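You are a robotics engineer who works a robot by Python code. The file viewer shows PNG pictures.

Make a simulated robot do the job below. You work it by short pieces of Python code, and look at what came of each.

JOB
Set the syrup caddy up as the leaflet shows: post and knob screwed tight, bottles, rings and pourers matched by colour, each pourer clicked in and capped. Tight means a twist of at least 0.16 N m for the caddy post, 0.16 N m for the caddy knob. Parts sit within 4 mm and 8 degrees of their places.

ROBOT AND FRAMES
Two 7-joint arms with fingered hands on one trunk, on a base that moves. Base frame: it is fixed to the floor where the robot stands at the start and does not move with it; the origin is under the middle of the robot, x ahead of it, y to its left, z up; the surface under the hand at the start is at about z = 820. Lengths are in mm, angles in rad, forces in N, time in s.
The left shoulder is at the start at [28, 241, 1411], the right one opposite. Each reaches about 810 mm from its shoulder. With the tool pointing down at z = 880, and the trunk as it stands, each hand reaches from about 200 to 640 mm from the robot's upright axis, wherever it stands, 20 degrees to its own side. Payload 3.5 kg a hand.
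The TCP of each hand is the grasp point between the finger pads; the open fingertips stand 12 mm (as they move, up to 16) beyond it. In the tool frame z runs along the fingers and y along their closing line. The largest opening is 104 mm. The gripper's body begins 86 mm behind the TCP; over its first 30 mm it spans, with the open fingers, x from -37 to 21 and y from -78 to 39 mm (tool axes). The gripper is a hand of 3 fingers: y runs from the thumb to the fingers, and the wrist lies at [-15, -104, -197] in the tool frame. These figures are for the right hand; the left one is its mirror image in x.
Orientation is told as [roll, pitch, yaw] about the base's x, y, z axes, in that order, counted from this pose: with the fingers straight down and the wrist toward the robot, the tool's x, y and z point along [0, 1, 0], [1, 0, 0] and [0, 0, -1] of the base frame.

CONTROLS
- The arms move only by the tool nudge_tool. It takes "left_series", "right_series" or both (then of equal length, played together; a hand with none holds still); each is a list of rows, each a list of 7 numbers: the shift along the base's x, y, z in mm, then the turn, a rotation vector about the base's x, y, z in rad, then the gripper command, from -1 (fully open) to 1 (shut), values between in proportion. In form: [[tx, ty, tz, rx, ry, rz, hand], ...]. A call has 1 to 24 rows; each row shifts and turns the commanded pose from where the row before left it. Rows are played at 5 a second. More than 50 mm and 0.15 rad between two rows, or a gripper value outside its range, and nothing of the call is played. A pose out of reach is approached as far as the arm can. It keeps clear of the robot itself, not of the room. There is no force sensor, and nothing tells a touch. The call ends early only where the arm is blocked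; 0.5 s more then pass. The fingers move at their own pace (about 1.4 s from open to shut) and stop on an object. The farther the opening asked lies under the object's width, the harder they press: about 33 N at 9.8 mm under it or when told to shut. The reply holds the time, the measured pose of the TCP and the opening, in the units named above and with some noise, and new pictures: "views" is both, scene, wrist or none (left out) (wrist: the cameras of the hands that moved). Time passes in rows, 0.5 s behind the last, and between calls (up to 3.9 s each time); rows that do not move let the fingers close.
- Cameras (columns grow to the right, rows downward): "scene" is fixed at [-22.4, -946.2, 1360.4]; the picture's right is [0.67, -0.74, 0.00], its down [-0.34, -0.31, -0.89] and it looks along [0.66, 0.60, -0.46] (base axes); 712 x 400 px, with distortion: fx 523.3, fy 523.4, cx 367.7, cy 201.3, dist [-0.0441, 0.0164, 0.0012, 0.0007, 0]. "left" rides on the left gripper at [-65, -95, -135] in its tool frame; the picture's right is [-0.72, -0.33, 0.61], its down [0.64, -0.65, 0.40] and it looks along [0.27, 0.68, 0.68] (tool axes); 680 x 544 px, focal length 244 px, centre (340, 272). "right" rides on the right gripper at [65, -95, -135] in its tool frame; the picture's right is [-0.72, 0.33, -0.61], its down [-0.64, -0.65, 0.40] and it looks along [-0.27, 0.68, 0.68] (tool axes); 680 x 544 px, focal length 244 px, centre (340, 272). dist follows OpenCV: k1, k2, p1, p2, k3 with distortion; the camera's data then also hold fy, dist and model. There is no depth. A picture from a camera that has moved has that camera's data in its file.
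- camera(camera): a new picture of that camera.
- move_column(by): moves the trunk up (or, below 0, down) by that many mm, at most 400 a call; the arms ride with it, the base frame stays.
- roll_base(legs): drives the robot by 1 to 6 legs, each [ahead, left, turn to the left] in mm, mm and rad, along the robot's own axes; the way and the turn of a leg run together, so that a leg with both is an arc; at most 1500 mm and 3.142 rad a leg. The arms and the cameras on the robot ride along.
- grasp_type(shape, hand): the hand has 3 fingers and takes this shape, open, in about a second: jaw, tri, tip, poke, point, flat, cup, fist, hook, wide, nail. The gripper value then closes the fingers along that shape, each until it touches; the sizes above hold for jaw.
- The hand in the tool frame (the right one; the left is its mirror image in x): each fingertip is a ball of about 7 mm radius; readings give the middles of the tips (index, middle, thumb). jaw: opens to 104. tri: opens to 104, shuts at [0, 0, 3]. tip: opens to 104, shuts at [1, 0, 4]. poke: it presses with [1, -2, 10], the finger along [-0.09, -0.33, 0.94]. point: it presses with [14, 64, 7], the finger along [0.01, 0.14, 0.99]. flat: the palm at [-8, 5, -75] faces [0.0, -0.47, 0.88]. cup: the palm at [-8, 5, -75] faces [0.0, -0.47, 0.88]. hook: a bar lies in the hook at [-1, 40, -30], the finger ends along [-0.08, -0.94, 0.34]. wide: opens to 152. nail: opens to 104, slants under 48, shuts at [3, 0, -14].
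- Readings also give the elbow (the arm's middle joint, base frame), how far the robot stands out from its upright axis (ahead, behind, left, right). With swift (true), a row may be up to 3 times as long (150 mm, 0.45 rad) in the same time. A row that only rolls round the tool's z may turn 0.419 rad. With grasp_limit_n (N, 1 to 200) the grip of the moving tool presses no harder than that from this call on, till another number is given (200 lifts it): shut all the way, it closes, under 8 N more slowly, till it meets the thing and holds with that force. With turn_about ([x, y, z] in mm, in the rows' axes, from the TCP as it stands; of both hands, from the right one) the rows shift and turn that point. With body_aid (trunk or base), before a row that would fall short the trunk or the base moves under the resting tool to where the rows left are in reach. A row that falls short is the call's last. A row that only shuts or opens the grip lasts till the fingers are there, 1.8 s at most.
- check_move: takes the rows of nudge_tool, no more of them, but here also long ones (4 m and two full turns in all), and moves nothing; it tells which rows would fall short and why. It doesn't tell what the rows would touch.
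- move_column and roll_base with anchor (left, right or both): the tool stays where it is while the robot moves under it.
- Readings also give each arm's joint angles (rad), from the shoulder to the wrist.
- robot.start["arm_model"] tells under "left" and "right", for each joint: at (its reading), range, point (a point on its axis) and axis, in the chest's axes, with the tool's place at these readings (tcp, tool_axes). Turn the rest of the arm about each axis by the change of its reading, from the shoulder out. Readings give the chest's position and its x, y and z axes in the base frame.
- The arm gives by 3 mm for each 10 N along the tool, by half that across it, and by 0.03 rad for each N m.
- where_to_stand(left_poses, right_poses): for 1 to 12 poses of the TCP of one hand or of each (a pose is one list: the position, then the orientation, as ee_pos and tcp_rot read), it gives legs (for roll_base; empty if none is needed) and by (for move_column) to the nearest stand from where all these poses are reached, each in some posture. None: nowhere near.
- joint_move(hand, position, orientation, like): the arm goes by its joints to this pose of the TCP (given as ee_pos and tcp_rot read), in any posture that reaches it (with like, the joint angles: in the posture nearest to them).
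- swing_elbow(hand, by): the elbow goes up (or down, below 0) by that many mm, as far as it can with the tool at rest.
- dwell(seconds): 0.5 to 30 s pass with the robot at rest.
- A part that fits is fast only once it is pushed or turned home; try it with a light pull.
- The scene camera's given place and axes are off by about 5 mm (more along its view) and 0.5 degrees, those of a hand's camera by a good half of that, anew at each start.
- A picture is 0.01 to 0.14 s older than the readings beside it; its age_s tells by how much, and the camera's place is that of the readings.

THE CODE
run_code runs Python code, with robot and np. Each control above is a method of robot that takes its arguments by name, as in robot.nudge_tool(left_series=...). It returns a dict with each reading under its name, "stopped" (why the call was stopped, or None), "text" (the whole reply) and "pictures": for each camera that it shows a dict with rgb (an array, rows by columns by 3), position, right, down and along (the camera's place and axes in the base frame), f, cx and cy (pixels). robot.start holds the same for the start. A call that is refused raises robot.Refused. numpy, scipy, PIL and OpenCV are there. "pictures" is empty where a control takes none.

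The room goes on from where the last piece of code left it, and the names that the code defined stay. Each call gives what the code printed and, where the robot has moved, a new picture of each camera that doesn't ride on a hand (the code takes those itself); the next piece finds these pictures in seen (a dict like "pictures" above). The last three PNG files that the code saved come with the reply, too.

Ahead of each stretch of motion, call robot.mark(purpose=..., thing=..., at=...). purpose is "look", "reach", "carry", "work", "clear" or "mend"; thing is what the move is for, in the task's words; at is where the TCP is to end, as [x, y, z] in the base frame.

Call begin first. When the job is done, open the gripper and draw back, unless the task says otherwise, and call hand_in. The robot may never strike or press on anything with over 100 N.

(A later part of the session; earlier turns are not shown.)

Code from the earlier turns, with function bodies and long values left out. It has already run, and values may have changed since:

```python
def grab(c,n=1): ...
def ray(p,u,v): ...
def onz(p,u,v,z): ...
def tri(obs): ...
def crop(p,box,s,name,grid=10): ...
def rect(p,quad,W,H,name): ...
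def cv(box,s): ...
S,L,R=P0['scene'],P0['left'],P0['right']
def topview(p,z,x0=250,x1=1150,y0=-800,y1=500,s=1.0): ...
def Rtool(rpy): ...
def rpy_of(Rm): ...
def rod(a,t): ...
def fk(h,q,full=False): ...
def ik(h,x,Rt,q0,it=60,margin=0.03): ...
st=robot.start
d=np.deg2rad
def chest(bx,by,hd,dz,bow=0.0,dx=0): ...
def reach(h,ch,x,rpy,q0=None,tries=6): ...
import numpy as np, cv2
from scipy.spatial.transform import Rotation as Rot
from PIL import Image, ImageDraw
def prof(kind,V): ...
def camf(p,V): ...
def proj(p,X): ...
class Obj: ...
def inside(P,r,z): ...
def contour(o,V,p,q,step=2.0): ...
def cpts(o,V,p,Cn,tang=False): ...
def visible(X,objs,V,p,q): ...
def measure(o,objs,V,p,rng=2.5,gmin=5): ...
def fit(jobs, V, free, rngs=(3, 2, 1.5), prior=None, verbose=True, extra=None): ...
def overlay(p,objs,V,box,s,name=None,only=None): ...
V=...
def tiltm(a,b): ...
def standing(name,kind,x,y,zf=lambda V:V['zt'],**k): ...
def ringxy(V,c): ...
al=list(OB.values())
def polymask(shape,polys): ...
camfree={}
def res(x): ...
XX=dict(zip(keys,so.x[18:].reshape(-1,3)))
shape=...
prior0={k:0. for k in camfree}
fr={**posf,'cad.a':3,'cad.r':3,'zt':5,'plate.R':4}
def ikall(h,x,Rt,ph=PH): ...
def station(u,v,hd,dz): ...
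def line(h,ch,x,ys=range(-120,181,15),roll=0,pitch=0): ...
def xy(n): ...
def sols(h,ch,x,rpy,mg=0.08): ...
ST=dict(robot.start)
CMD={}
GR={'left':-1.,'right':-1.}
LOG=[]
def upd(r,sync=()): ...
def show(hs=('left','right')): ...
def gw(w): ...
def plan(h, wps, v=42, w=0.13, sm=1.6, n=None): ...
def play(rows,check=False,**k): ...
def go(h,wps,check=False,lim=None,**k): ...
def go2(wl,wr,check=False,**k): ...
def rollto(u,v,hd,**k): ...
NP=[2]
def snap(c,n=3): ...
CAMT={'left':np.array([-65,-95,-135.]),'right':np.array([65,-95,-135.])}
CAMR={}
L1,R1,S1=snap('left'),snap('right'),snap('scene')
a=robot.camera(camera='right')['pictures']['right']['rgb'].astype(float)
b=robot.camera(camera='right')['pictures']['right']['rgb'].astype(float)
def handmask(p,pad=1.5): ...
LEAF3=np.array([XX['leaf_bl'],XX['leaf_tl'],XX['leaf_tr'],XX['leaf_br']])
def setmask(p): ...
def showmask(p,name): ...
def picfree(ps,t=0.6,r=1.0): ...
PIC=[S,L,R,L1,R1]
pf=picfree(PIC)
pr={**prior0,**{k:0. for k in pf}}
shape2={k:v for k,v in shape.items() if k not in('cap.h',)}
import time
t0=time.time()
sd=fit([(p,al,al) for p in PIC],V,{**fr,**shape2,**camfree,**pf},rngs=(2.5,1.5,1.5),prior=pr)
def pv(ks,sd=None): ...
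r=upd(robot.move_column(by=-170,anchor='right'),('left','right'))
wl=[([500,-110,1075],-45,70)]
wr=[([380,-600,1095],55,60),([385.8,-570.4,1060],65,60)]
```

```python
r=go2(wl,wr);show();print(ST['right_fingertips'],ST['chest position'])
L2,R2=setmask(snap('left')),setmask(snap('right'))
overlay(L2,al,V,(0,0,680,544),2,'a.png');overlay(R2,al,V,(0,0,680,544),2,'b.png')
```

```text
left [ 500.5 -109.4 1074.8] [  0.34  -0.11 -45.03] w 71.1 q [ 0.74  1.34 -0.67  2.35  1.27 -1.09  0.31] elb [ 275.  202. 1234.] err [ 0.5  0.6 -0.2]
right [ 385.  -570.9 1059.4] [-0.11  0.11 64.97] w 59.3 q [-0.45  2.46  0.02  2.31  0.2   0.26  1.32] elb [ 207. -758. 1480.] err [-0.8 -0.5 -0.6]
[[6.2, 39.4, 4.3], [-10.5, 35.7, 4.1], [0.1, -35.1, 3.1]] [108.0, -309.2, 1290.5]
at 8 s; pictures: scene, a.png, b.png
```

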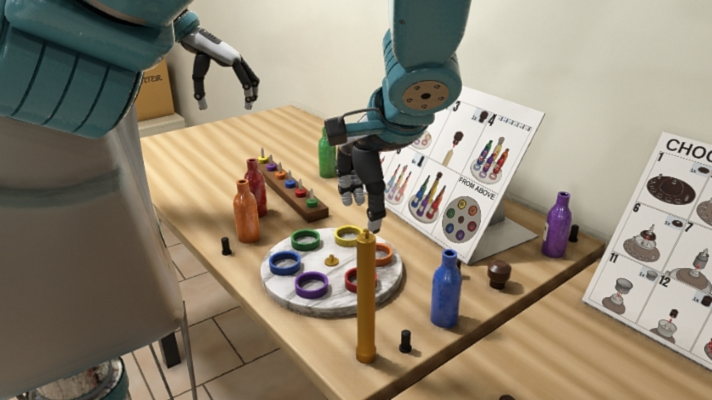

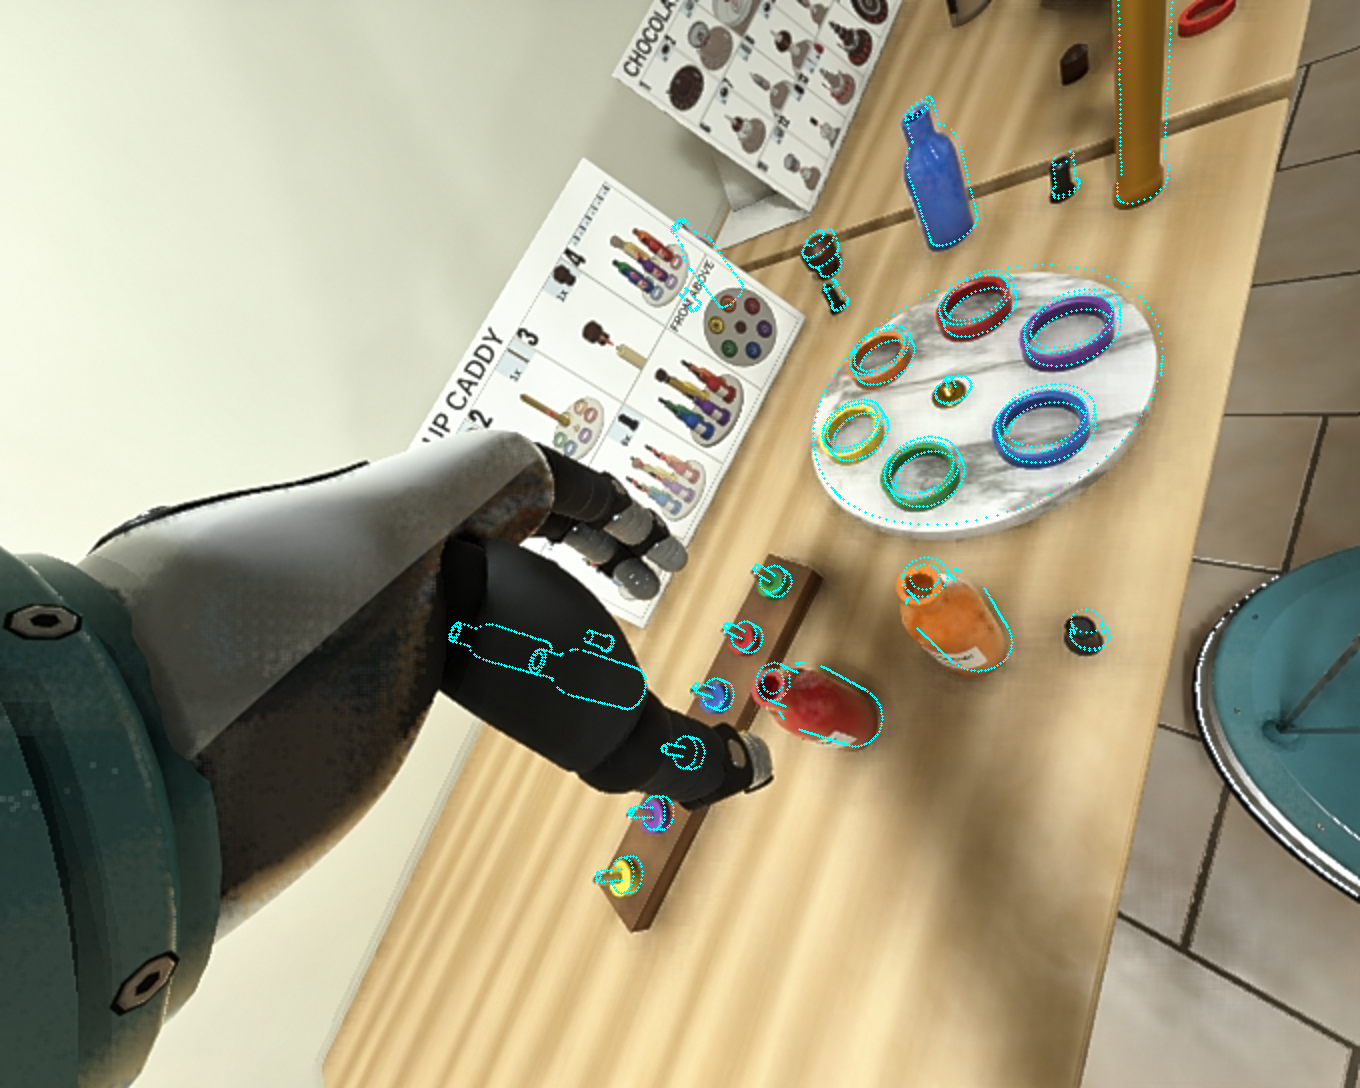

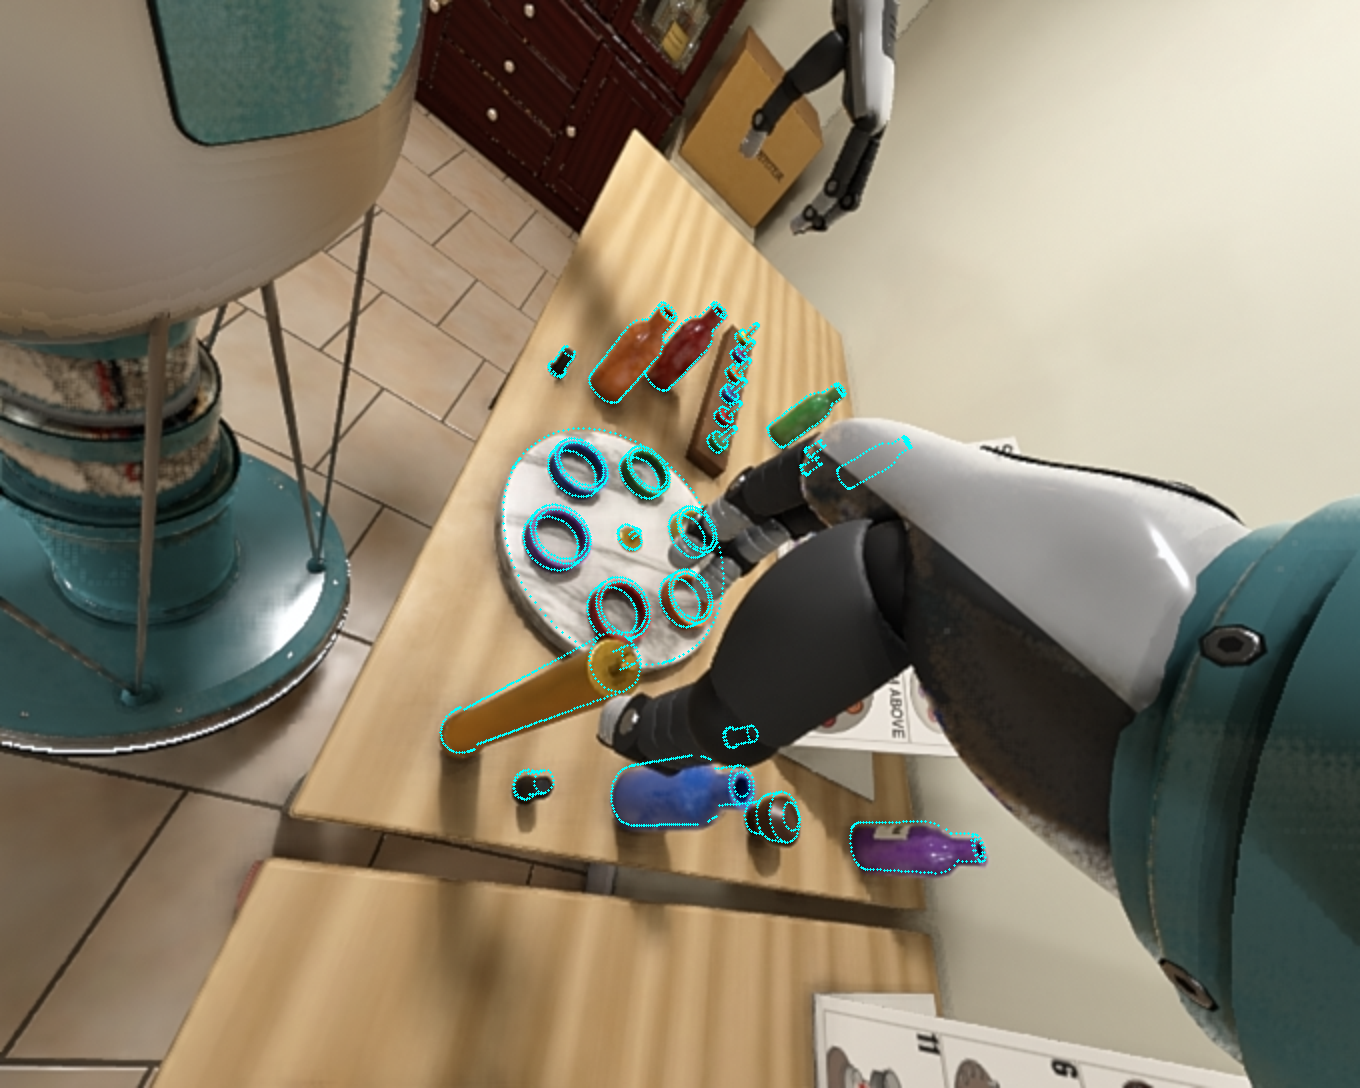

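```python
src2=r'''
class TD(dict):
    def __init__(s,*a): dict.__init__(s,*a);s.used=set()
    def __getitem__(s,k): s.used.add(k);return dict.__getitem__(s,k)
    def get(s,k,dv=None): s.used.add(k);return dict.get(s,k,dv)
_vis0=globals().get('_vis0',visible)
def visible(X,objs,V,p,q):
    vis=_vis0(X,objs,V,p,q)
    a,e1,e2=LEAF3[0],LEAF3[3]-LEAF3[0],LEAF3[1]-LEAF3[0];n=np.cross(e1,e2);dd=q['position']-X
    t=((a-X)@n)/(dd@n);Y=X+dd*t[:,None]-a;s1=Y@e1/(e1@e1);s2=Y@e2/(e2@e2)
    return vis&~((t>0)&(t<1)&(s1>-0.02)&(s1<1.02)&(s2>-0.03)&(s2<1.02))
def fit(jobs,V,free,rngs=(3,2,1.5),prior=None,verbose=True,extra=None,sig=0.8):
    names=list(free);idx={n:i for i,n in enumerate(names)}
    x0=np.array([(prior or {}).get(n,V.get(n,0.)) for n in names]);sg=np.array([free[n] for n in names]);x=np.array([V.get(n,0.) for n in names],float)
    for rng in rngs:
        M=[m for p,os,oc in jobs for o in os for m in [measure(o,oc,V,p,rng)] if m is not None and len(m['Cn'])]
        W=dict(V);W.update(zip(names,x));cams={};Js=[];rs=[]
        for m in M:
            p=m['p']
            if id(p) not in cams:
                t=TD(W);q=camf(p,t);cams[id(p)]=(q,{k:camf(p,{**W,k:W[k]+0.01}) for k in t.used if k in idx})
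            q,qs=cams[id(p)];t=TD(W);X=cpts(m['o'],t,p,m['Cn']);f=lambda q,X:((proj(q,X)-m['m'])*m['n']).sum(1)
            r0=f(q,X);J=np.zeros((len(r0),len(names)))
            for k in set(qs)|{k for k in t.used if k in idx}:
                J[:,idx[k]]=(f(qs.get(k,q),cpts(m['o'],{**W,k:W[k]+0.01},p,m['Cn']) if k in t.used else X)-r0)/0.01
            Js.append(J);rs.append(r0)
        J=np.concatenate(Js);r0=np.concatenate(rs);ww=np.concatenate([m['w'] for m in M]);dx=np.zeros(len(x))
        e0=extra(W) if extra else np.zeros(0);Je=np.zeros((len(e0),len(x)))
        if extra:
            for k in names: Je[:,idx[k]]=(extra({**W,k:W[k]+0.01})-e0)/0.01
        for it in range(6):
            r=r0+J@dx;w=ww/(1+(r/(0.25*rng if it else rng))**2)/sig**2
            Hs=J.T@(J*w[:,None])+np.diag(1/sg**2)+Je.T@Je
            dx=-np.linalg.solve(Hs,J.T@(w*r0)+(x-x0)/sg**2+Je.T@e0)
        x=x+dx;V.update(zip(names,map(float,x)))
    sd=dict(zip(names,np.sqrt(np.diag(np.linalg.inv(Hs)))))
    if verbose: print('n',len(r0),'med|r|',round(float(np.median(np.abs(r0+J@dx))),3))
    return sd
'''
open('vis2.py','w').write(src2);exec(src2)
def handmask(p,pad=1.5):
    c=p['cam'];s=p.get('st',st);ft=np.array(s[c+'_fingertips']);m=np.zeros(p['rgb'].shape[:2],np.uint8)
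    sx=1 if c=='right' else -1
    body=np.array([(398,232),(406,210),(440,203),(490,218),(600,238),(680,240),(680,544),(600,544),(550,450),(500,410),(462,365),(452,335),(400,362),(362,350),(354,325),(366,295),(395,268),(420,256)])
    if c=='left': body=np.c_[679-body[:,0],body[:,1]+6]
    cv2.fillPoly(m,[np.int32(body)],1)
    q=dict(position=CAMT[c],right=CAMR[c][:,0],down=CAMR[c][:,1],along=CAMR[c][:,2],f=p['f'],cx=p['cx'],cy=p['cy'],cam=c,off=-0.5);q=camf(q,V)
    ch=[]
    t=ft[2];ch.append([(t,7.5),(t+[0,-2,-18],8.5),(np.array([-1*sx,0.55*t[1]-19,-40]),10),(np.array([-3*sx,-33,-70]),12)])
    for t in ft[:2]: ch.append([(t,7.5),(t+[0,2,-22],9),(np.array([t[0],0.55*t[1]+24,-48]),10),(np.array([t[0]*1.2,30,-85]),12)])
    for chn in ch:
        for (a,ra),(b,rb) in zip(chn[:-1],chn[1:]):
            for u in np.linspace(0,1,10):
                X=a*(1-u)+b*u;rr=ra*(1-u)+rb*u+pad;z=(X-q['position'])@q['along'];uv=proj(q,X)[0]
                cv2.circle(m,(int(round(uv[0])),int(round(uv[1]))),int(round(rr*q['f']/z)),1,-1)
    return m
PIC=[S,L,R,L1,R1,L2,R2]
for p in PIC[1:]: setmask(p)
pf=picfree(PIC);pr={**prior0,**{k:0. for k in pf}}
t0=time.time()
sd=fit([(p,al,al) for p in PIC],V,{**fr,**camfree,**pf},rngs=(4,3),prior=pr)
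sd=fit([(p,al,al) for p in PIC],V,{**fr,**shape2,**camfree,**pf},rngs=(2,1.5,1.5),prior=pr)
print(time.time()-t0);pv(sd,sd)
showmask(R2,'a.png');showmask(L2,'b.png');overlay(R2,al,V,(200,200,420,430),5,'c.png')
for p in (L2,R2): print(p['tcp'][0],np.rad2deg(rpy_of(p['tcp'][1])))
```

```text
n 10681 med|r| 0.276
n 10272 med|r| 0.235
8.739162921905518
cad.x 502.2(0.6), cad.y -386.3(0.6), b_red.x 545.3(0.7), b_red.y -111.7(0.8), b_orange.x 471.0(0.7), b_orange.y -181.8(0.7), b_green.x 786.0(1.0), b_green.y -81.6(1.0), b_yellow.x 968.4(1.4), b_yellow.y -83.8(1.1), b_blue.x 529.9(0.6), b_blue.y -609.1(0.6), b_purple.x 829.4(1.0), b_purple.y -652.0(0.9), p_yellow.x 695.5(1.0), p_yellow.y 58.9(1.0), p_purple.x 680.7(1.0), p_purple.y 6.1(1.0), p_orange.x 665.8(0.9), p_orange.y -46.6(0.9), p_blue.x 650.8(0.9), p_blue.y -99.5(0.8), p_red.x 636.1(0.8), p_red.y -152.2(0.8), p_green.x 621.2(0.8), p_green.y -205.2(0.7), c1.x 410.3(0.7), c1.y -194.2(0.7), c2.x 868.7(1.4), c2.y -73.7(1.2), c3.x 848.1(1.3), c3.y -122.1(1.0), c4.x 438.3(0.6), c4.y -605.0(0.6), c5.x 641.8(0.8), c5.y -556.8(0.7), c6.x 900.8(1.3), c6.y -661.4(1.0), post.x 388.6(0.6), post.y -572.4(0.6), knob.x 667.1(0.8), knob.y -625.2(0.7), cad.a 82.1(0.1), cad.r 81.9(0.1), zt 822.6(1.7), plate.R 124.1(0.2), bottle.R 21.6(0.1), bottle.H 124.8(0.3), bottle.rn 10.9(0.1), bottle.ri 7.0(0.1), bottle.h1 81.0(1.0), bottle.h2 91.4(1.2), bottle.rm 18.6(0.5), bottle.h3 101.2(0.8), ring.R 27.2(0.1), ring.ri 23.1(0.1), ring.H 14.9(0.1), plate.H 20.4(0.2), stud.R 13.2(0.1), stud.h 1.3(0.4), stud.r 2.5(0.2), stud.H 15.3(0.6), post.Rb 14.7(0.1), post.hb 14.0(2.0), post.R 12.3(0.0), post.H 198.9(0.4), post.r 3.9(0.1), post.hs 10.7(0.3), knob.r0 12.7(0.3), knob.h0 13.0(1.5), knob.r1 18.0(0.3), knob.h1 19.9(0.8), knob.R 19.6(0.2), knob.h2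 37.4(0.4), knob.r3 10.7(0.3), knob.H 45.0(0.4), pourer.R 12.3(0.1), pourer.h 11.0(0.3), pourer.r 3.8(0.1), pourer.H 37.4(0.3), board.H 24.8(0.3), cap.R 9.3(0.1), cap.r 6.9(0.1), cap.H 32.0(0.3), scene.t0 0.8(1.0), scene.r0 -0.2(0.6), scene.t1 -1.0(1.5), scene.r1 1.7(1.2), scene.t2 -10.7(1.3), scene.r2 -2.3(0.8), left.t0 2.1(1.2), left.r0 -1.3(1.1), left.t1 -3.3(0.9), left.r1 -8.4(1.0), left.t2 1.0(1.2), left.r2 -1.4(1.1), right.t0 -0.1(1.1), right.r0 -1.8(1.0), right.t1 0.2(0.9), right.r1 5.2(0.9), right.t2 0.5(1.2), right.r2 2.5(1.1), i0.t0 0.0(0.5), i0.r0 -0.8(0.8), i0.t1 0.2(0.5), i0.r1 -0.6(0.8), i0.t2 0.6(0.4), i0.r2 -0.6(0.7), i1.t0 0.0(0.5), i1.r0 -0.3(0.7), i1.t1 -0.4(0.5), i1.r1 0.6(0.8), i1.t2 0.2(0.4), i1.r2 0.7(0.7), i2.t0 -0.2(0.5), i2.r0 0.3(0.7), i2.t1 0.1(0.5), i2.r1 0.0(0.8), i2.t2 -0.2(0.5), i2.r2 0.6(0.7), i3.t0 -0.1(0.5), i3.r0 -0.1(0.7), i3.t1 0.1(0.5), i3.r1 0.2(0.7), i3.t2 -0.2(0.5), i3.r2 -0.4(0.7), i4.t0 0.3(0.5), i4.r0 0.4(0.7), i4.t1 -0.6(0.5), i4.r1 0.1(0.8), i4.t2 -0.3(0.4), i4.r2 -0.1(0.7), i5.t0 0.1(0.5), i5.r0 0.2(0.7), i5.t1 0.3(0.5), i5.r1 -0.6(0.7), i5.t2 0.1(0.5), i5.r2 -0.2(0.7)
[ 502.88 -108.94 1073.98] [  0.27  -0.28 -44.96]
[ 385.08 -570.51 1059.4 ] [-0.13  0.15 65.01]
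at 8 s; pictures: a.png, b.png, c.png
```

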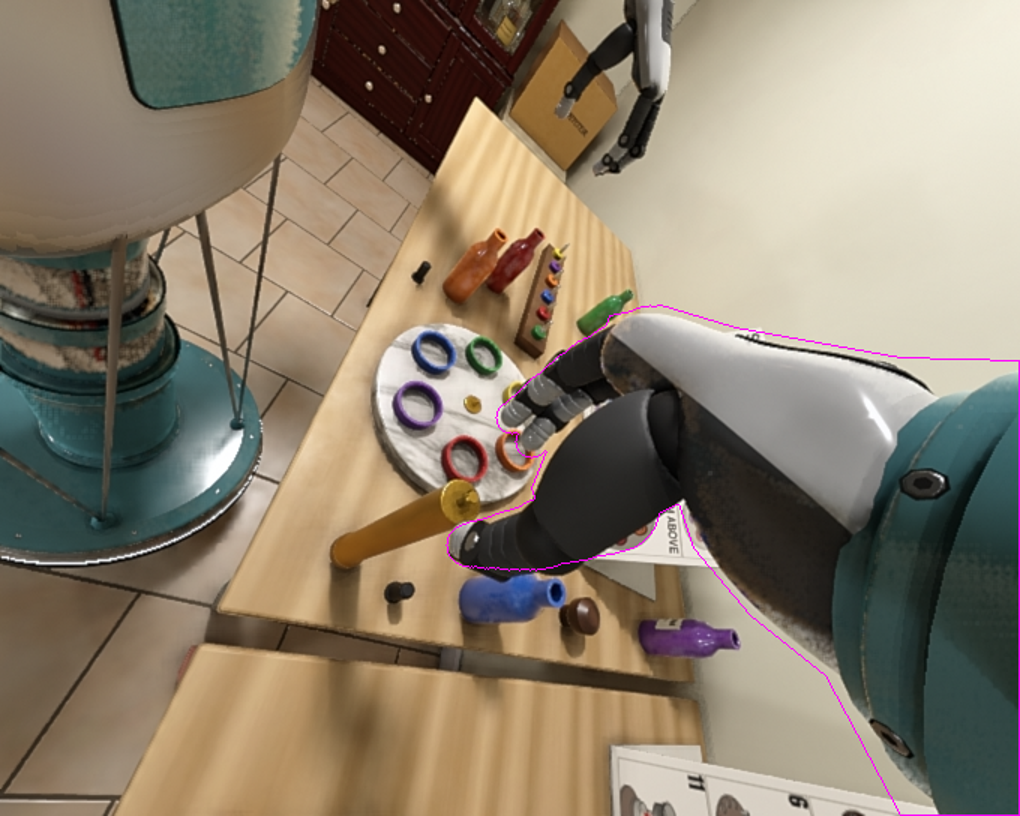

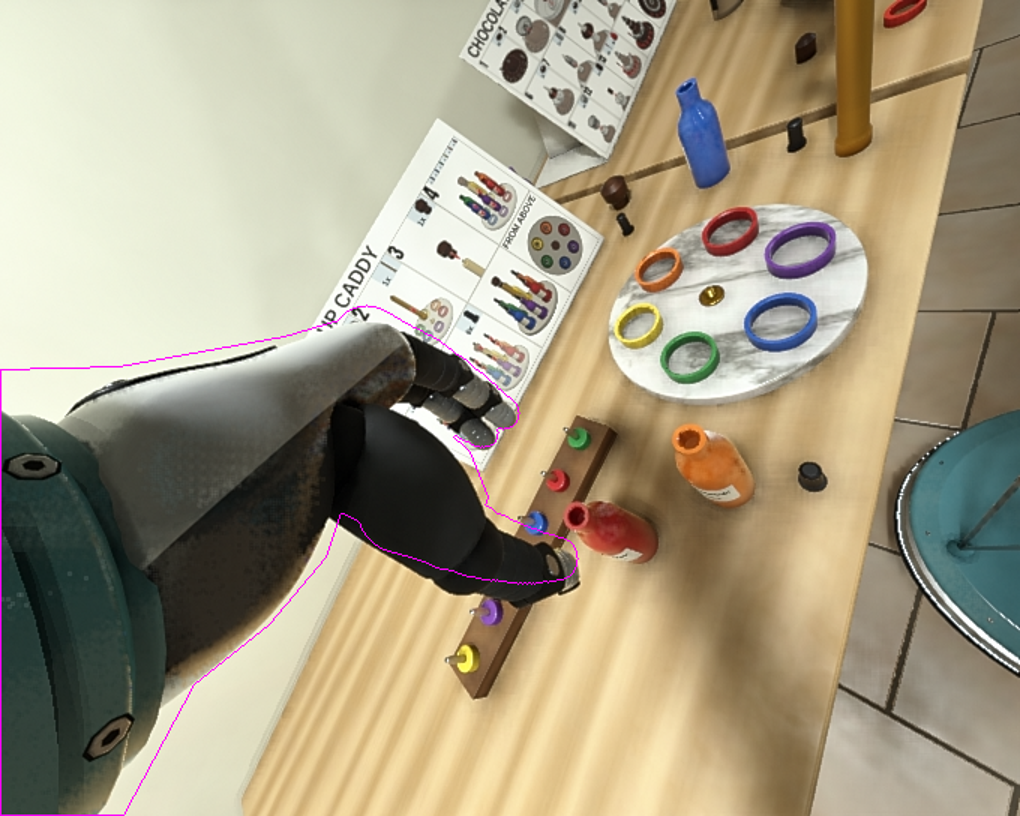

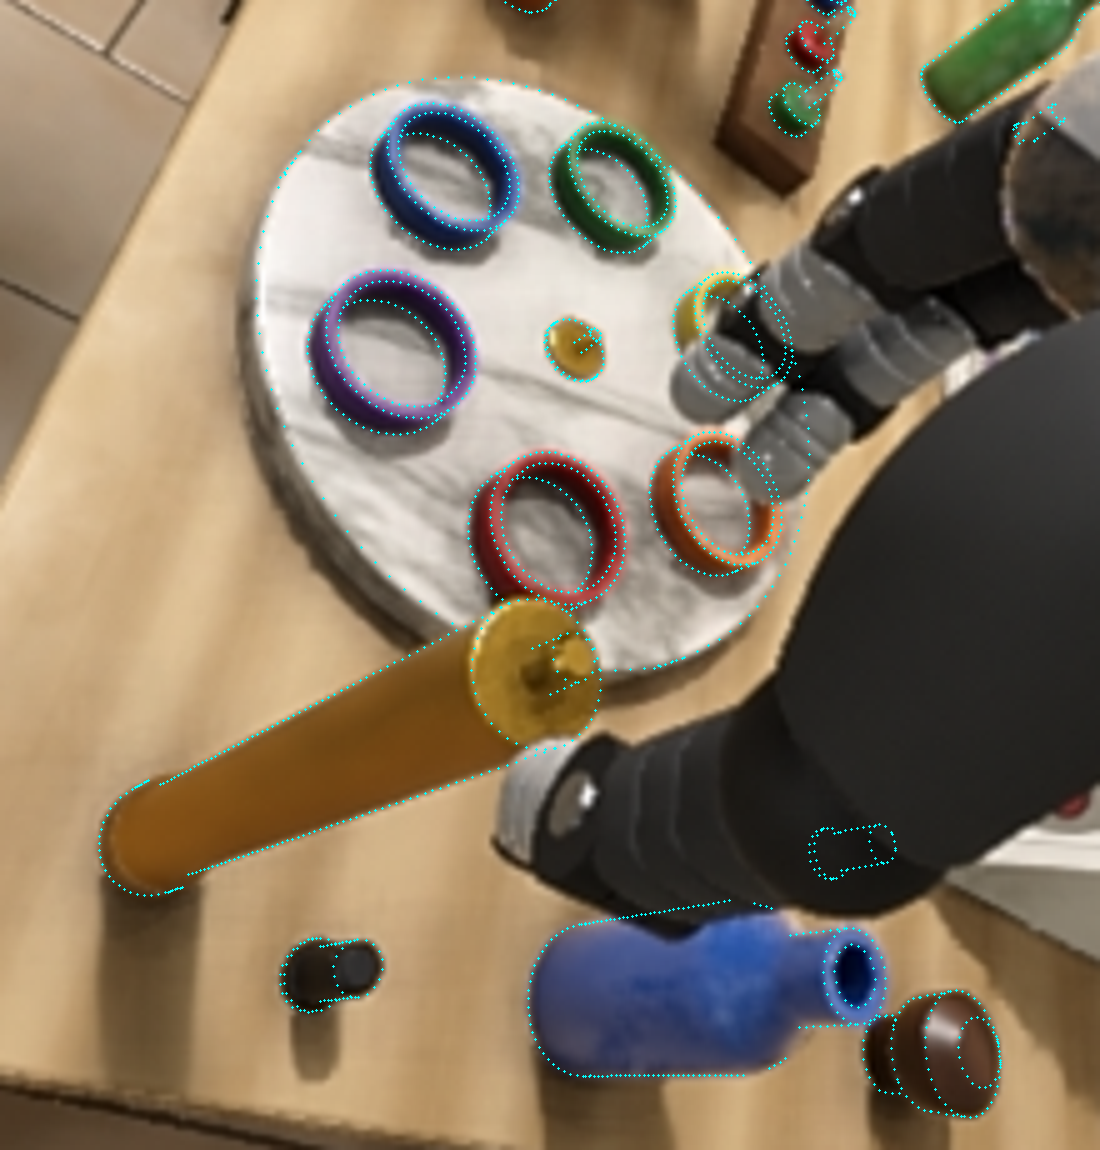

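```python
pr['zt']=820.;fr['zt']=3.
for i in range(2): sd=fit([(p,al,al) for p in PIC],V,{**fr,**shape2,**camfree,**pf},rngs=(1.5,1.5,1.5),prior=pr)
pv([k for k in sd if not k.startswith('i')],sd)
def tool_xy(x,yaw,off):  # TCP xy so that the point x lies at tool coordinates off
    return np.array(x[:2])-(Rtool([0,0,d(yaw)])@np.r_[off,0])[:2]
def resync(p):
    c=p['cam'];CMD[c]=(p['tcp'][0].copy(),CMD[c][1])
resync(R2);resync(L2)
g=tool_xy(xy('post'),65,[-1.5,0.5]);zg=V['zt']+V['post.H']-22;print(g,zg)
go('right',[([*g,1040],65,50,25),([*g,zg],65,44,22)]);show(['right'])
R3=setmask(snap('right'));print(R3['tcp'][0]-CMD['right'][0])
overlay(R3,al,V,(200,200,420,430),5,'a.png')
```

```text
n 10262 med|r| 0.234
n 10264 med|r| 0.234
cad.x 502.4(0.6), cad.y -386.2(0.6), b_red.x 545.5(0.7), b_red.y -111.4(0.8), b_orange.x 471.1(0.7), b_orange.y -181.6(0.7), b_green.x 786.5(1.0), b_green.y -81.3(1.0), b_yellow.x 969.1(1.4), b_yellow.y -83.5(1.1), b_blue.x 530.1(0.6), b_blue.y -609.2(0.6), b_purple.x 829.7(1.0), b_purple.y -652.2(0.9), p_yellow.x 695.9(1.0), p_yellow.y 59.3(1.0), p_purple.x 681.0(1.0), p_purple.y 6.5(1.0), p_orange.x 666.1(0.9), p_orange.y -46.2(0.9), p_blue.x 651.2(0.8), p_blue.y -99.2(0.8), p_red.x 636.4(0.8), p_red.y -152.0(0.8), p_green.x 621.5(0.8), p_green.y -205.0(0.7), c1.x 410.4(0.7), c1.y -194.0(0.7), c2.x 869.2(1.4), c2.y -73.4(1.2), c3.x 848.6(1.3), c3.y -121.9(1.0), c4.x 438.4(0.6), c4.y -605.0(0.6), c5.x 642.1(0.8), c5.y -556.8(0.7), c6.x 901.4(1.2), c6.y -661.5(1.0), post.x 388.7(0.6), post.y -572.5(0.6), knob.x 667.5(0.8), knob.y -625.3(0.7), cad.a 82.1(0.1), cad.r 81.9(0.1), zt 821.5(1.5), plate.R 124.2(0.2), bottle.R 21.6(0.1), bottle.H 124.9(0.3), bottle.rn 10.9(0.1), bottle.ri 7.0(0.1), bottle.h1 81.2(1.3), bottle.h2 89.3(1.3), bottle.rm 19.0(0.7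), bottle.h3 101.7(0.8), ring.R 27.2(0.1), ring.ri 23.1(0.1), ring.H 14.9(0.1), plate.H 20.4(0.2), stud.R 13.2(0.1), stud.h 1.3(0.4), stud.r 2.5(0.2), stud.H 15.3(0.6), post.Rb 14.8(0.1), post.hb 14.0(2.0), post.R 12.3(0.0), post.H 199.1(0.4), post.r 3.9(0.1), post.hs 10.7(0.3), knob.r0 12.7(0.3), knob.h0 12.4(1.6), knob.r1 18.0(0.3), knob.h1 19.7(0.8), knob.R 19.6(0.2), knob.h2 37.5(0.4), knob.r3 10.7(0.3), knob.H 45.0(0.4), pourer.R 12.3(0.1), pourer.h 10.9(0.3), pourer.r 3.7(0.1), pourer.H 37.2(0.3), board.H 24.8(0.3), cap.R 9.3(0.1), cap.r 6.9(0.1), cap.H 32.0(0.3), scene.t0 0.9(1.0), scene.r0 -0.4(0.6), scene.t1 -0.4(1.4), scene.r1 1.7(1.2), scene.t2 -10.7(1.3), scene.r2 -2.1(0.8), left.t0 2.3(1.1), left.r0 -1.3(1.1), left.t1 -2.9(0.9), left.r1 -8.4(1.0), left.t2 1.5(1.1), left.r2 -1.4(1.1), right.t0 -0.4(1.0), right.r0 -1.8(1.0), right.t1 0.5(0.8), right.r1 5.1(0.9), right.t2 1.0(1.1), right.r2 2.5(1.1)
[ 387.17 -572.28] 998.6731664251281
right [ 387.1 -572.3  999. ] [ 0.    0.11 64.86] w 44.8 q [-0.7   2.37  0.11  2.25  0.16  0.14  1.23] elb [ 237. -780. 1424.] err [-0.07 -0.02  0.33]
[ 0.91 -0.07  1.15]
at 9 s; pictures: scene, a.png
```

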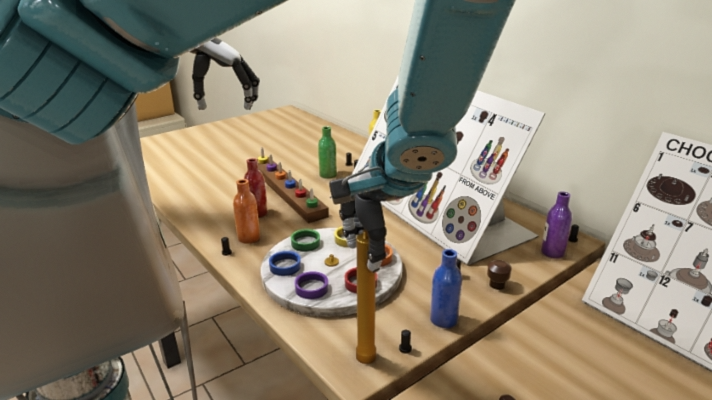

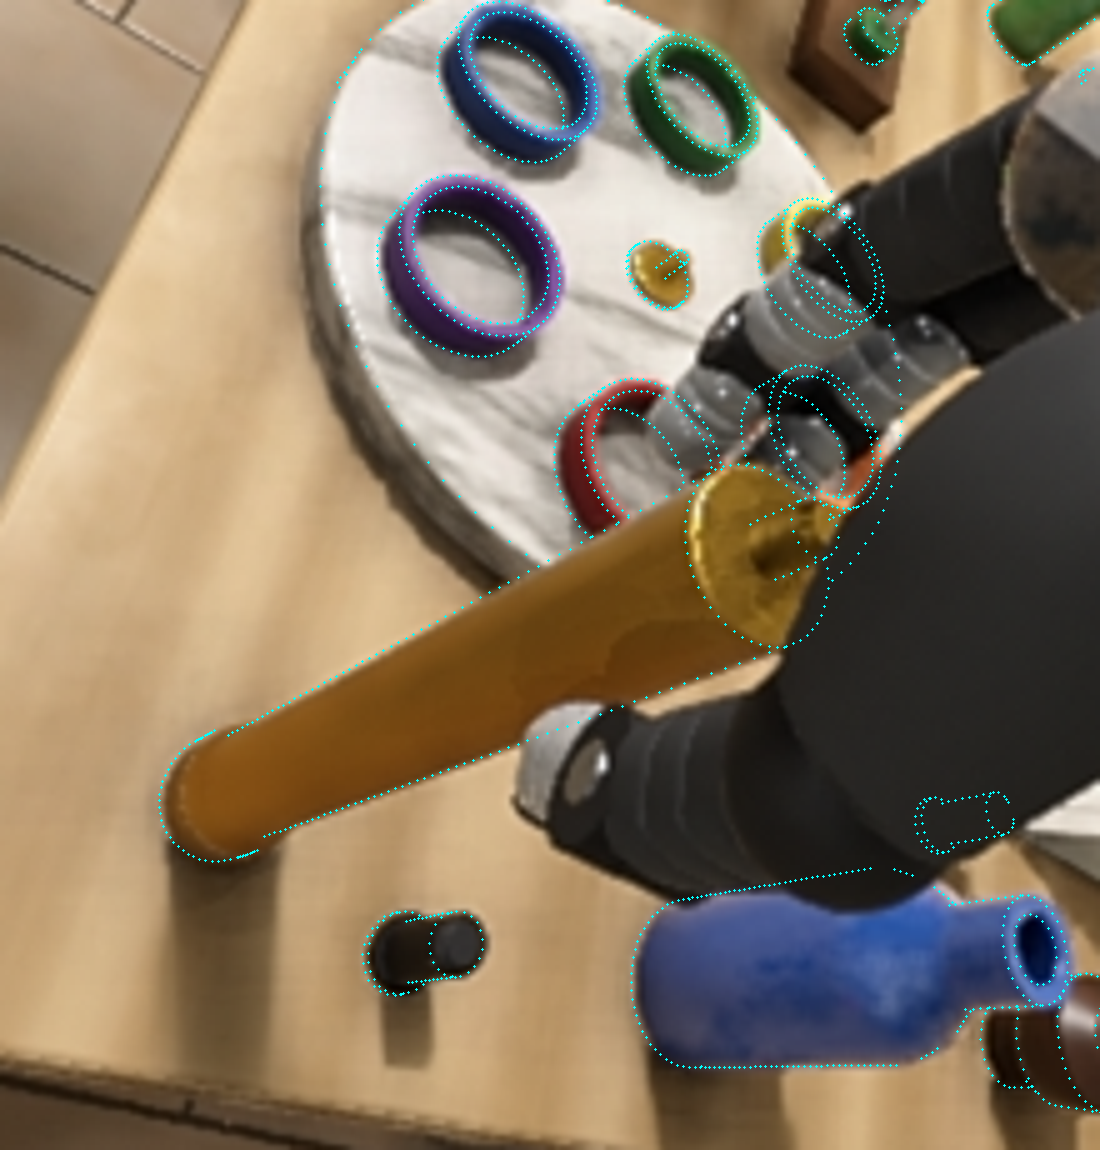

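```python
def grip(h,w=0,lim=None,n=1):
    k={'grasp_limit_n':lim} if lim else {}
    r=play({h:[[0,0,0,0,0,0,gw(w)]]*n},**k);return r
r=grip('right',0,20);show(['right']);print(ST['right_fingertips'])
R4=setmask(snap('right'));S4=snap('scene')
overlay(R4,al,V,(200,240,420,430),5,'a.png');overlay(S4,al,V,(320,190,420,380),5,'b.png')
```

```text
right [ 387.2 -572.3  999.1] [-0.11  0.11 64.86] w 21.3 q [-0.7   2.37  0.11  2.25  0.16  0.14  1.23] elb [ 237. -780. 1424.] err [ 0.03 -0.02  0.43]
[[6.6, 16.3, 3.1], [-10.6, 15.5, 3.6], [0.3, -18.0, 2.9]]
at 11 s; pictures: scene, a.png, b.png
```

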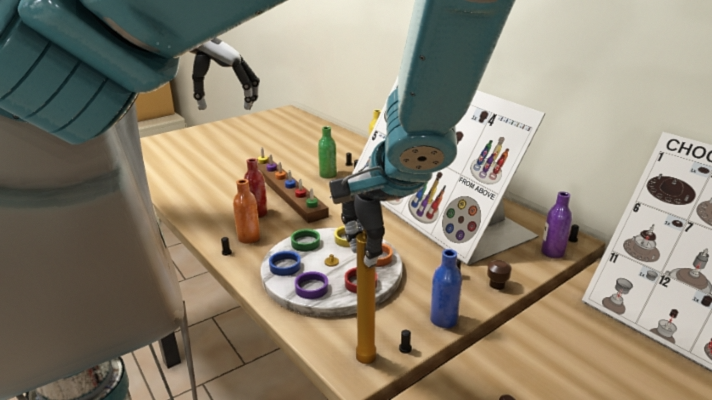

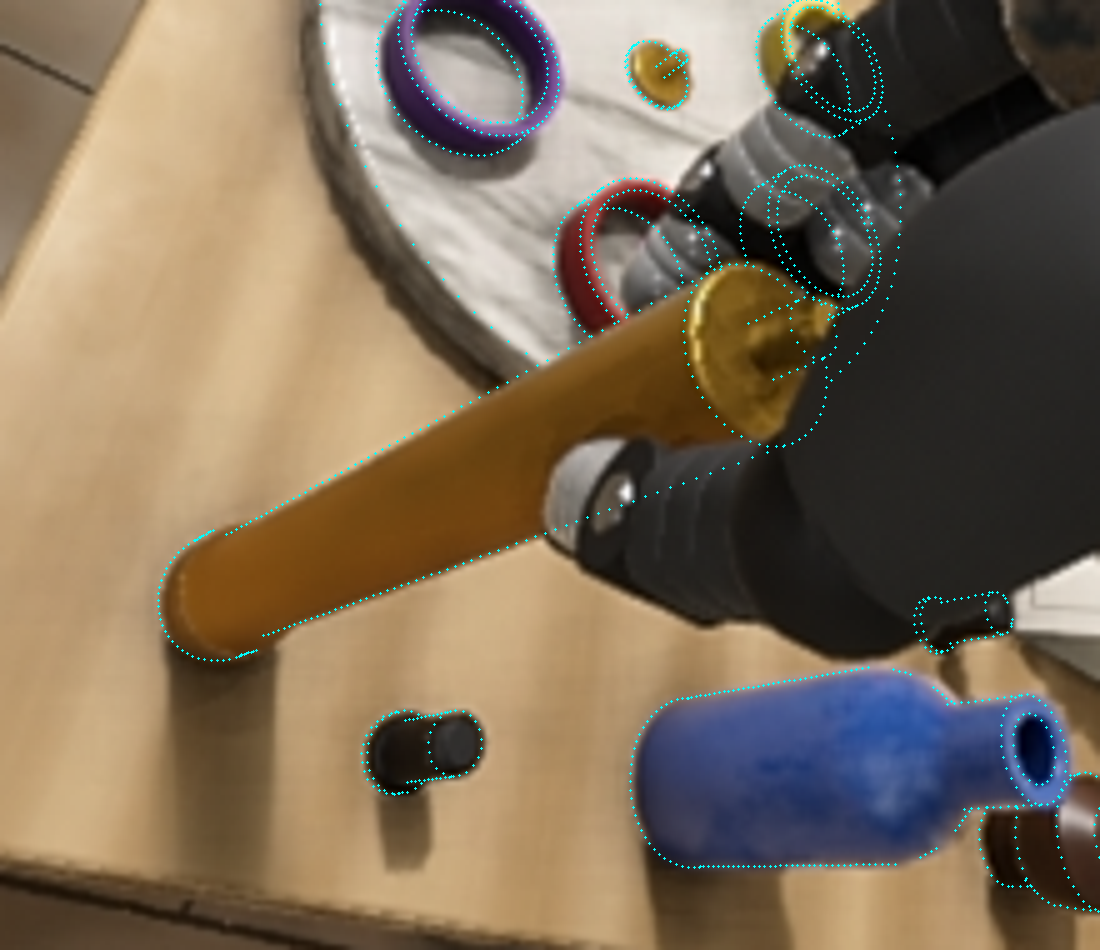

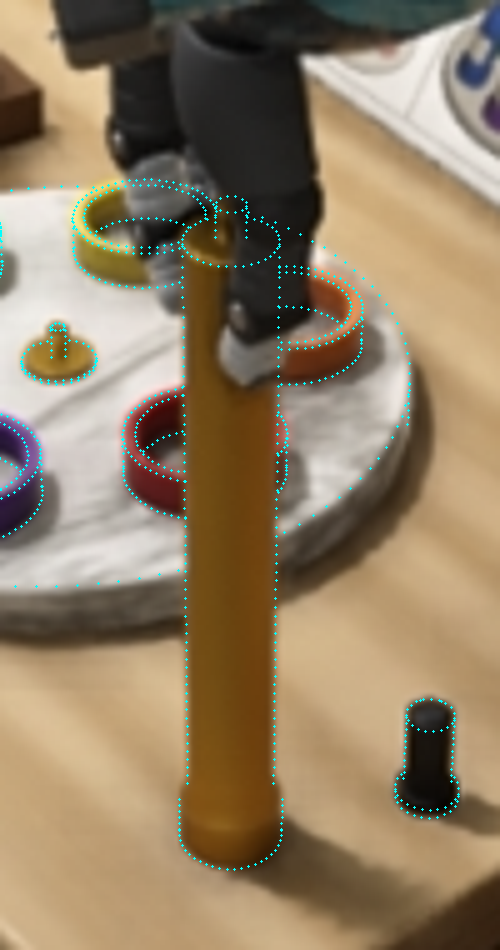

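```python
zp=V['zt']+V['plate.H']
hold=zg-V['zt']   # TCP above the post's foot
g2=tool_xy(xy('cad'),130,[-1.5,0.5])
robot.mark(purpose='carry',thing='caddy post',at=[float(g2[0]),float(g2[1]),float(zp+2+hold)])
wp=[([*g,zg+45],65,0,25),([g[0]+30,g[1]+50,zg+68],82,0),([*g2,zp+42+hold],130,0),([*g2,zp+25+hold],130,0,12)]
print(go('right',wp,check=True))
go('right',wp);show(['right']);print(ST['right_fingertips'])
R5=setmask(snap('right'));S5=snap('scene');L5=setmask(snap('left'))
def floating(name,kind,x,y,z):
    V.update({name+'.x':float(x),name+'.y':float(y),name+'.z':float(z),name+'.a':0.,name+'.b':0.})
    return Obj(name,kind,lambda V,p:(np.array([V[name+'.x'],V[name+'.y'],V[name+'.z']]),tiltm(V[name+'.a'],V[name+'.b'])))
H_=floating('h','post',*xy('cad'),zp+25)
cur=[o for o in al if o.name!='post']+[H_]
def around(p,X,r,s,name=None,objs=None,only=None):
    u,v=proj(camf(p,V),X)[0];return overlay(p,objs or cur,V,(u-r,v-r,u+r,v+r),s,name,only)
def hcat(ims,name):
    W=sum(i.width for i in ims);Hh=max(i.height for i in ims);o=Image.new('RGB',(W,Hh));x=0
    for i in ims:o.paste(i,(x,0));x+=i.width
    o.save(name)
X=xy('cad')+[zp+80]
hcat([around(p,X,80,4) for p in (R5,S5,L5)],'a.png')
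```

```text
right hand would fall short: row 9, 10, 11, 12, 13 (row 9: joint 1, 2 at its end (1 is at the shoulder); short by 9.0 mm and 0.052 rad; another posture of the arm reaches the last pose; with body_aid the robot looks for a place from which the rows are in reach)
right fingertips at the last pose, as now bent (base frame): [[487.0, -379.0, 1041.0], [501.0, -369.0, 1041.0], [513.0, -401.0, 1041.0]]
right [ 461.2 -448.8 1063.6] [ -0.11   0.   107.72] w 17.4 q [-1.17  2.56  1.02  1.76 -0.66  0.9   1.81] elb [ 325. -728. 1362.] err [-40.38 -61.2   19.49]
[[7.5, 15.2, 3.7], [-10.4, 13.6, 3.6], [0.6, -17.2, 1.4]]
at 13 s; pictures: scene, a.png
```

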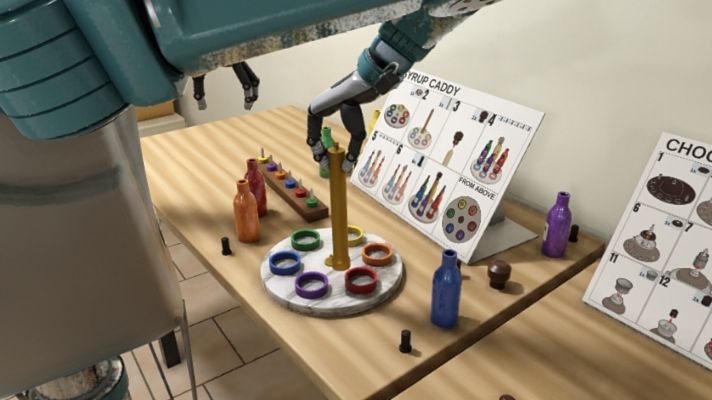

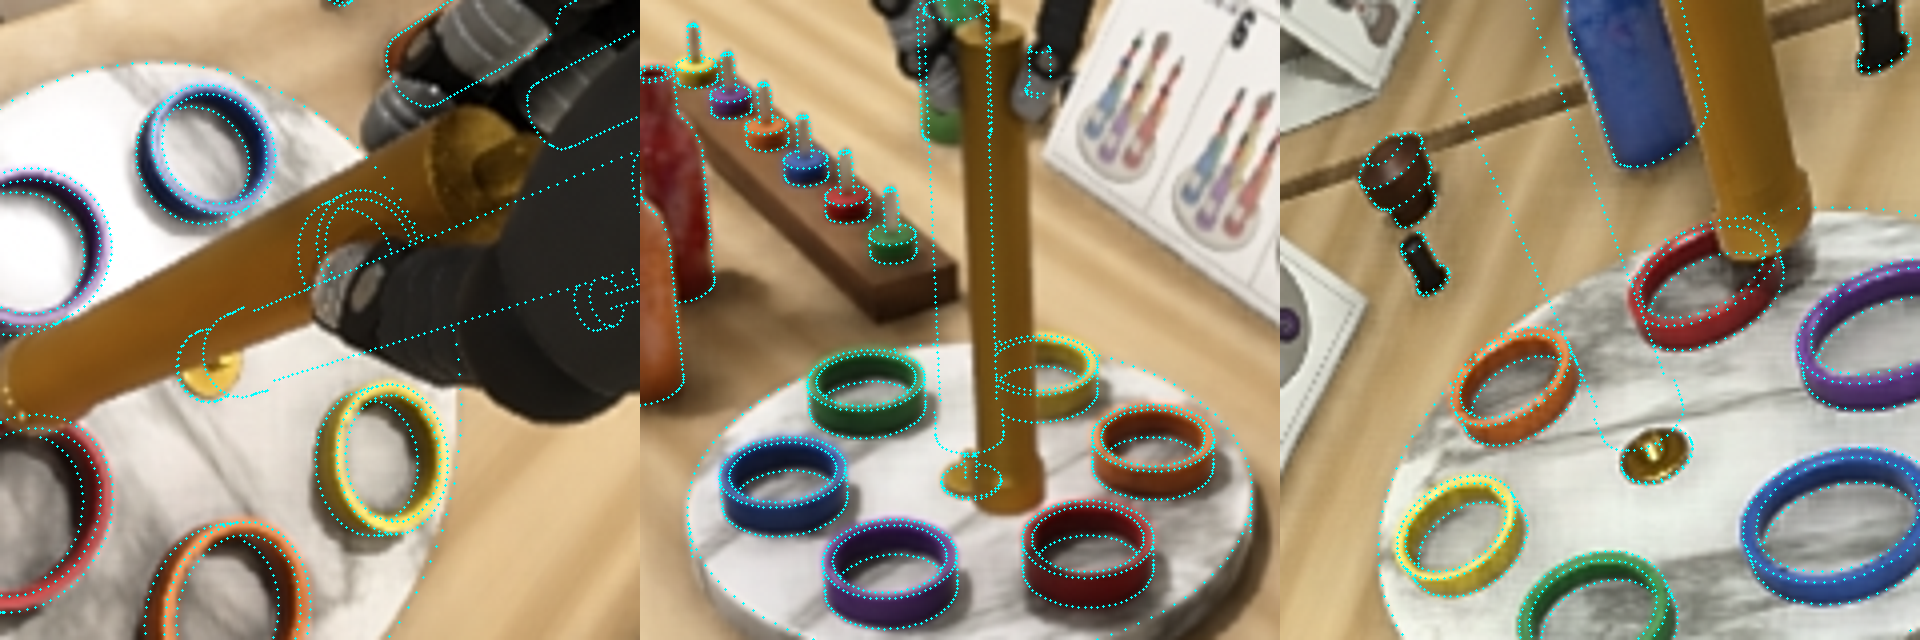

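```python
print(LOG[-1]['text'])
def chnow(): return np.array(ST['chest position']),np.array(ST['chest axes']).T
def fkw(h,q):
    c,Cm=chnow();x,Rt,pts,_=fk(h,q,True);return c+Cm@x,Cm@Rt,c+Cm@pts[3]
CMD['right']=(np.array(ST['right_ee_pos']),Rtool([0,0,ST['right_tcp_rot'][2]]))
qn=np.array(ST['right_joint angles'])
def simlin(h,qa,qb,L=177):
    o=[]
    for t in np.linspace(0,1,21):
        x,Rt,E=fkw(h,qa*(1-t)+qb*t);o.append(np.r_[x,x+Rt[:,2]*L,np.rad2deg(np.arccos(-Rt[2,2])),E])
    return np.array(o)
def allsol(h,x,yaw,mg=0.1,rp=(0,0)):
    c,Cm=chnow();r=ikall(h,Cm.T@(np.array(x)-c),Cm.T@Rtool([d(rp[0]),d(rp[1]),d(yaw)]))
    if r is None: return np.zeros((0,13))
    return r[0][r[0][:,7]>mg]
A=allsol('right',[*g2,1075],120);A=A[(A[:,1]<1.57)&(A[:,12]==1)&(A[:,8]>0.8)&(A[:,8]<2.3)]
qb=A[A[:,7].argmax(),:7];print(qb)
print(simlin('right',qn,qb)[::2].round())
# where does the elbow circle pass the sideways posture?
for x,yaw in [([387,-572,1090],65),([360,-600,1090],60),([340,-610,1090],60),([380,-620,1090],30),([380,-600,1090],10),([400,-640,1090],0)]:
    A=allsol('right',x,yaw,0.0);k=np.abs(A[:,1]-1.571).argmin();print(x,yaw,A[k,:9])
```

```text
time: 13.4
left_ee_pos: [500.6, -109.4, 1074.5]
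left_tcp_rot: [0.003, -0.001, -0.784]
left_grip_width: 72.3
left_shape: jaw
left_fingertips: [[-5.7, 41.1, 3.9], [10.9, 42.2, 4.2], [0.4, -43.3, 3.0]]
left_joint angles: [0.742, 1.337, -0.67, 2.351, 1.26, -1.089, 0.311]
left_elbow: [276.6, 201.1, 1235.6]
right_ee_pos: [461.2, -448.8, 1063.6]
right_tcp_rot: [-0.002, 0.0, 1.88]
right_grip_width: 17.4
right_shape: jaw
right_fingertips: [[7.5, 15.2, 3.7], [-10.4, 13.6, 3.6], [0.6, -17.2, 1.4]]
right_joint angles: [-1.169, 2.559, 1.018, 1.761, -0.661, 0.895, 1.806]
right_elbow: [325.4, -727.7, 1362.3]
right hand out of reach, approached as far as the arm can: row 9 (row 9: joint 1, 2 at its end (1 is at the shoulder); short by 10.0 mm and 0.052 rad)
right joints allow a turn about the tool's z of: [0.698, 0.0]
trunk travel left (down, up): [-384.0, 370.0]
robot x, y, heading: [82.9, -307.5, -0.145]
stands out: [509.0, 240.0, 601.0, 461.0]
chest position: [109.9, -309.0, 1291.6]
chest axes: [[0.9871, -0.1445, -0.0691], [0.1448, 0.9895, 0.0], [0.0684, -0.01, 0.9976]]
[ 1.71  0.35 -1.74  1.41 -0.85  1.24  1.8 ]
[[ 462. -449. 1063.  462. -449.  886.   nan  327. -731. 1363.]
 [ 497. -597. 1098.  511. -622.  923.    9.  257. -779. 1403.]
 [ 483. -717. 1126.  500. -748.  952.   12.  181. -816. 1407.]
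 [ 448. -789. 1122.  466. -806.  946.    8.  117. -840. 1375.]
 [ 425. -803. 1088.  448. -792.  913.    8.   82. -851. 1317.]
 [ 433. -764. 1048.  458. -719.  878.   17.   86. -850. 1252.]
 [ 462. -684. 1025.  482. -609.  866.   26.  128. -837. 1199.]
 [ 492. -583. 1029.  498. -494.  876.   30.  196. -811. 1175.]
 [ 505. -487. 1047.  494. -404.  891.   28.  271. -774. 1188.]
 [ 502. -416. 1064.  486. -365.  896.   18.  335. -726. 1235.]
 [ 502. -388. 1075.  502. -388.  898.   nan  373. -669. 1306.]]
[387, -572, 1090] 65 [ 1.55  1.37 -1.48  2.3   1.81 -0.98 -0.43  0.21  1.54]
[360, -600, 1090] 60 [ 1.29  1.54 -1.23  2.38  1.82 -0.97 -0.44  0.14  1.54]
[340, -610, 1090] 60 [ 1.73  1.64 -1.67  2.42  1.85 -0.98 -0.5   0.1   1.54]
[380, -620, 1090] 30 [ 2.02  1.6  -1.96  2.48  1.4  -0.94  0.27  0.03  1.54]
Traceback (most recent call last):
  File "code23", line 22, in <module>
    A=allsol('right',x,yaw,0.0);k=np.abs(A[:,1]-1.571).argmin();print(x,yaw,A[k,:9])
                                  ~~~~~~~~~~~~~~~~~~~~~~~~~~~^^
ValueError: attempt to get argmin of an empty sequence
at 13 s; pictures: none, as the robot has not moved
```

```python
def play(rows,check=False,force=False,**k):
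    t=robot.check_move(**{h+'_series':r[:24] for h,r in rows.items()})['text']
    if check: return t
    if 'every row is in reach' not in t and not force: raise RuntimeError('not played: '+t)
    N=len(next(iter(rows.values())));nch=int(np.ceil(N/24));sz=int(np.ceil(N/nch))
    for i in range(0,N,sz):
        r=robot.nudge_tool(**{h+'_series':rr[i:i+sz] for h,rr in rows.items()},**k)
        for h,rr in rows.items():
            p,Rm=CMD[h]
            for a in rr[i:i+sz]: p=p+np.array(a[:3]);Rm=Rot.from_rotvec(a[3:6]).as_matrix()@Rm;GR[h]=a[6]
            CMD[h]=(p,Rm)
        upd(r)
        if r.get('stopped') or 'out of reach' in r['text']:
            print(r['text']);upd(r,list(rows));raise RuntimeError('ended short')
    return r
best=None
for x in range(340,400,5):
  for y in range(-620,-570,5):
    for yaw in (50,55,60,65):
        c,Cm=chnow();r=ikall('right',Cm.T@(np.array([x,y,1085.])-c),Cm.T@Rtool([0,0,d(yaw)]),ph=np.deg2rad(np.arange(70,110,0.5)))
        e=np.abs(r[0][:,1]-np.pi/2).min()
        if e<0.01:
            cost=np.hypot(x-461,y+449)+2*(108-yaw)
            if best is None or cost<best[0]: best=(cost,x,y,yaw,e,r[2])
print(best)
robot.mark(purpose='mend',thing='caddy post',at=[best[1],best[2],1085])
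go('right',[([best[1],best[2],1085],best[3],0)]);show(['right'])
```

```text
(np.float64(271.80096878111266), 340, -590, 65, np.float64(0.005738593144827497), np.float64(257.2186233780687))
right [ 342.2 -591.  1086.1] [ 0.11  0.   64.92] w 17.4 q [-0.35  1.59  0.38  2.42 -1.28  0.95  2.62] elb [  83. -855. 1296.] err [ 2.2 -1.   1.1]
at 15 s; pictures: scene
```

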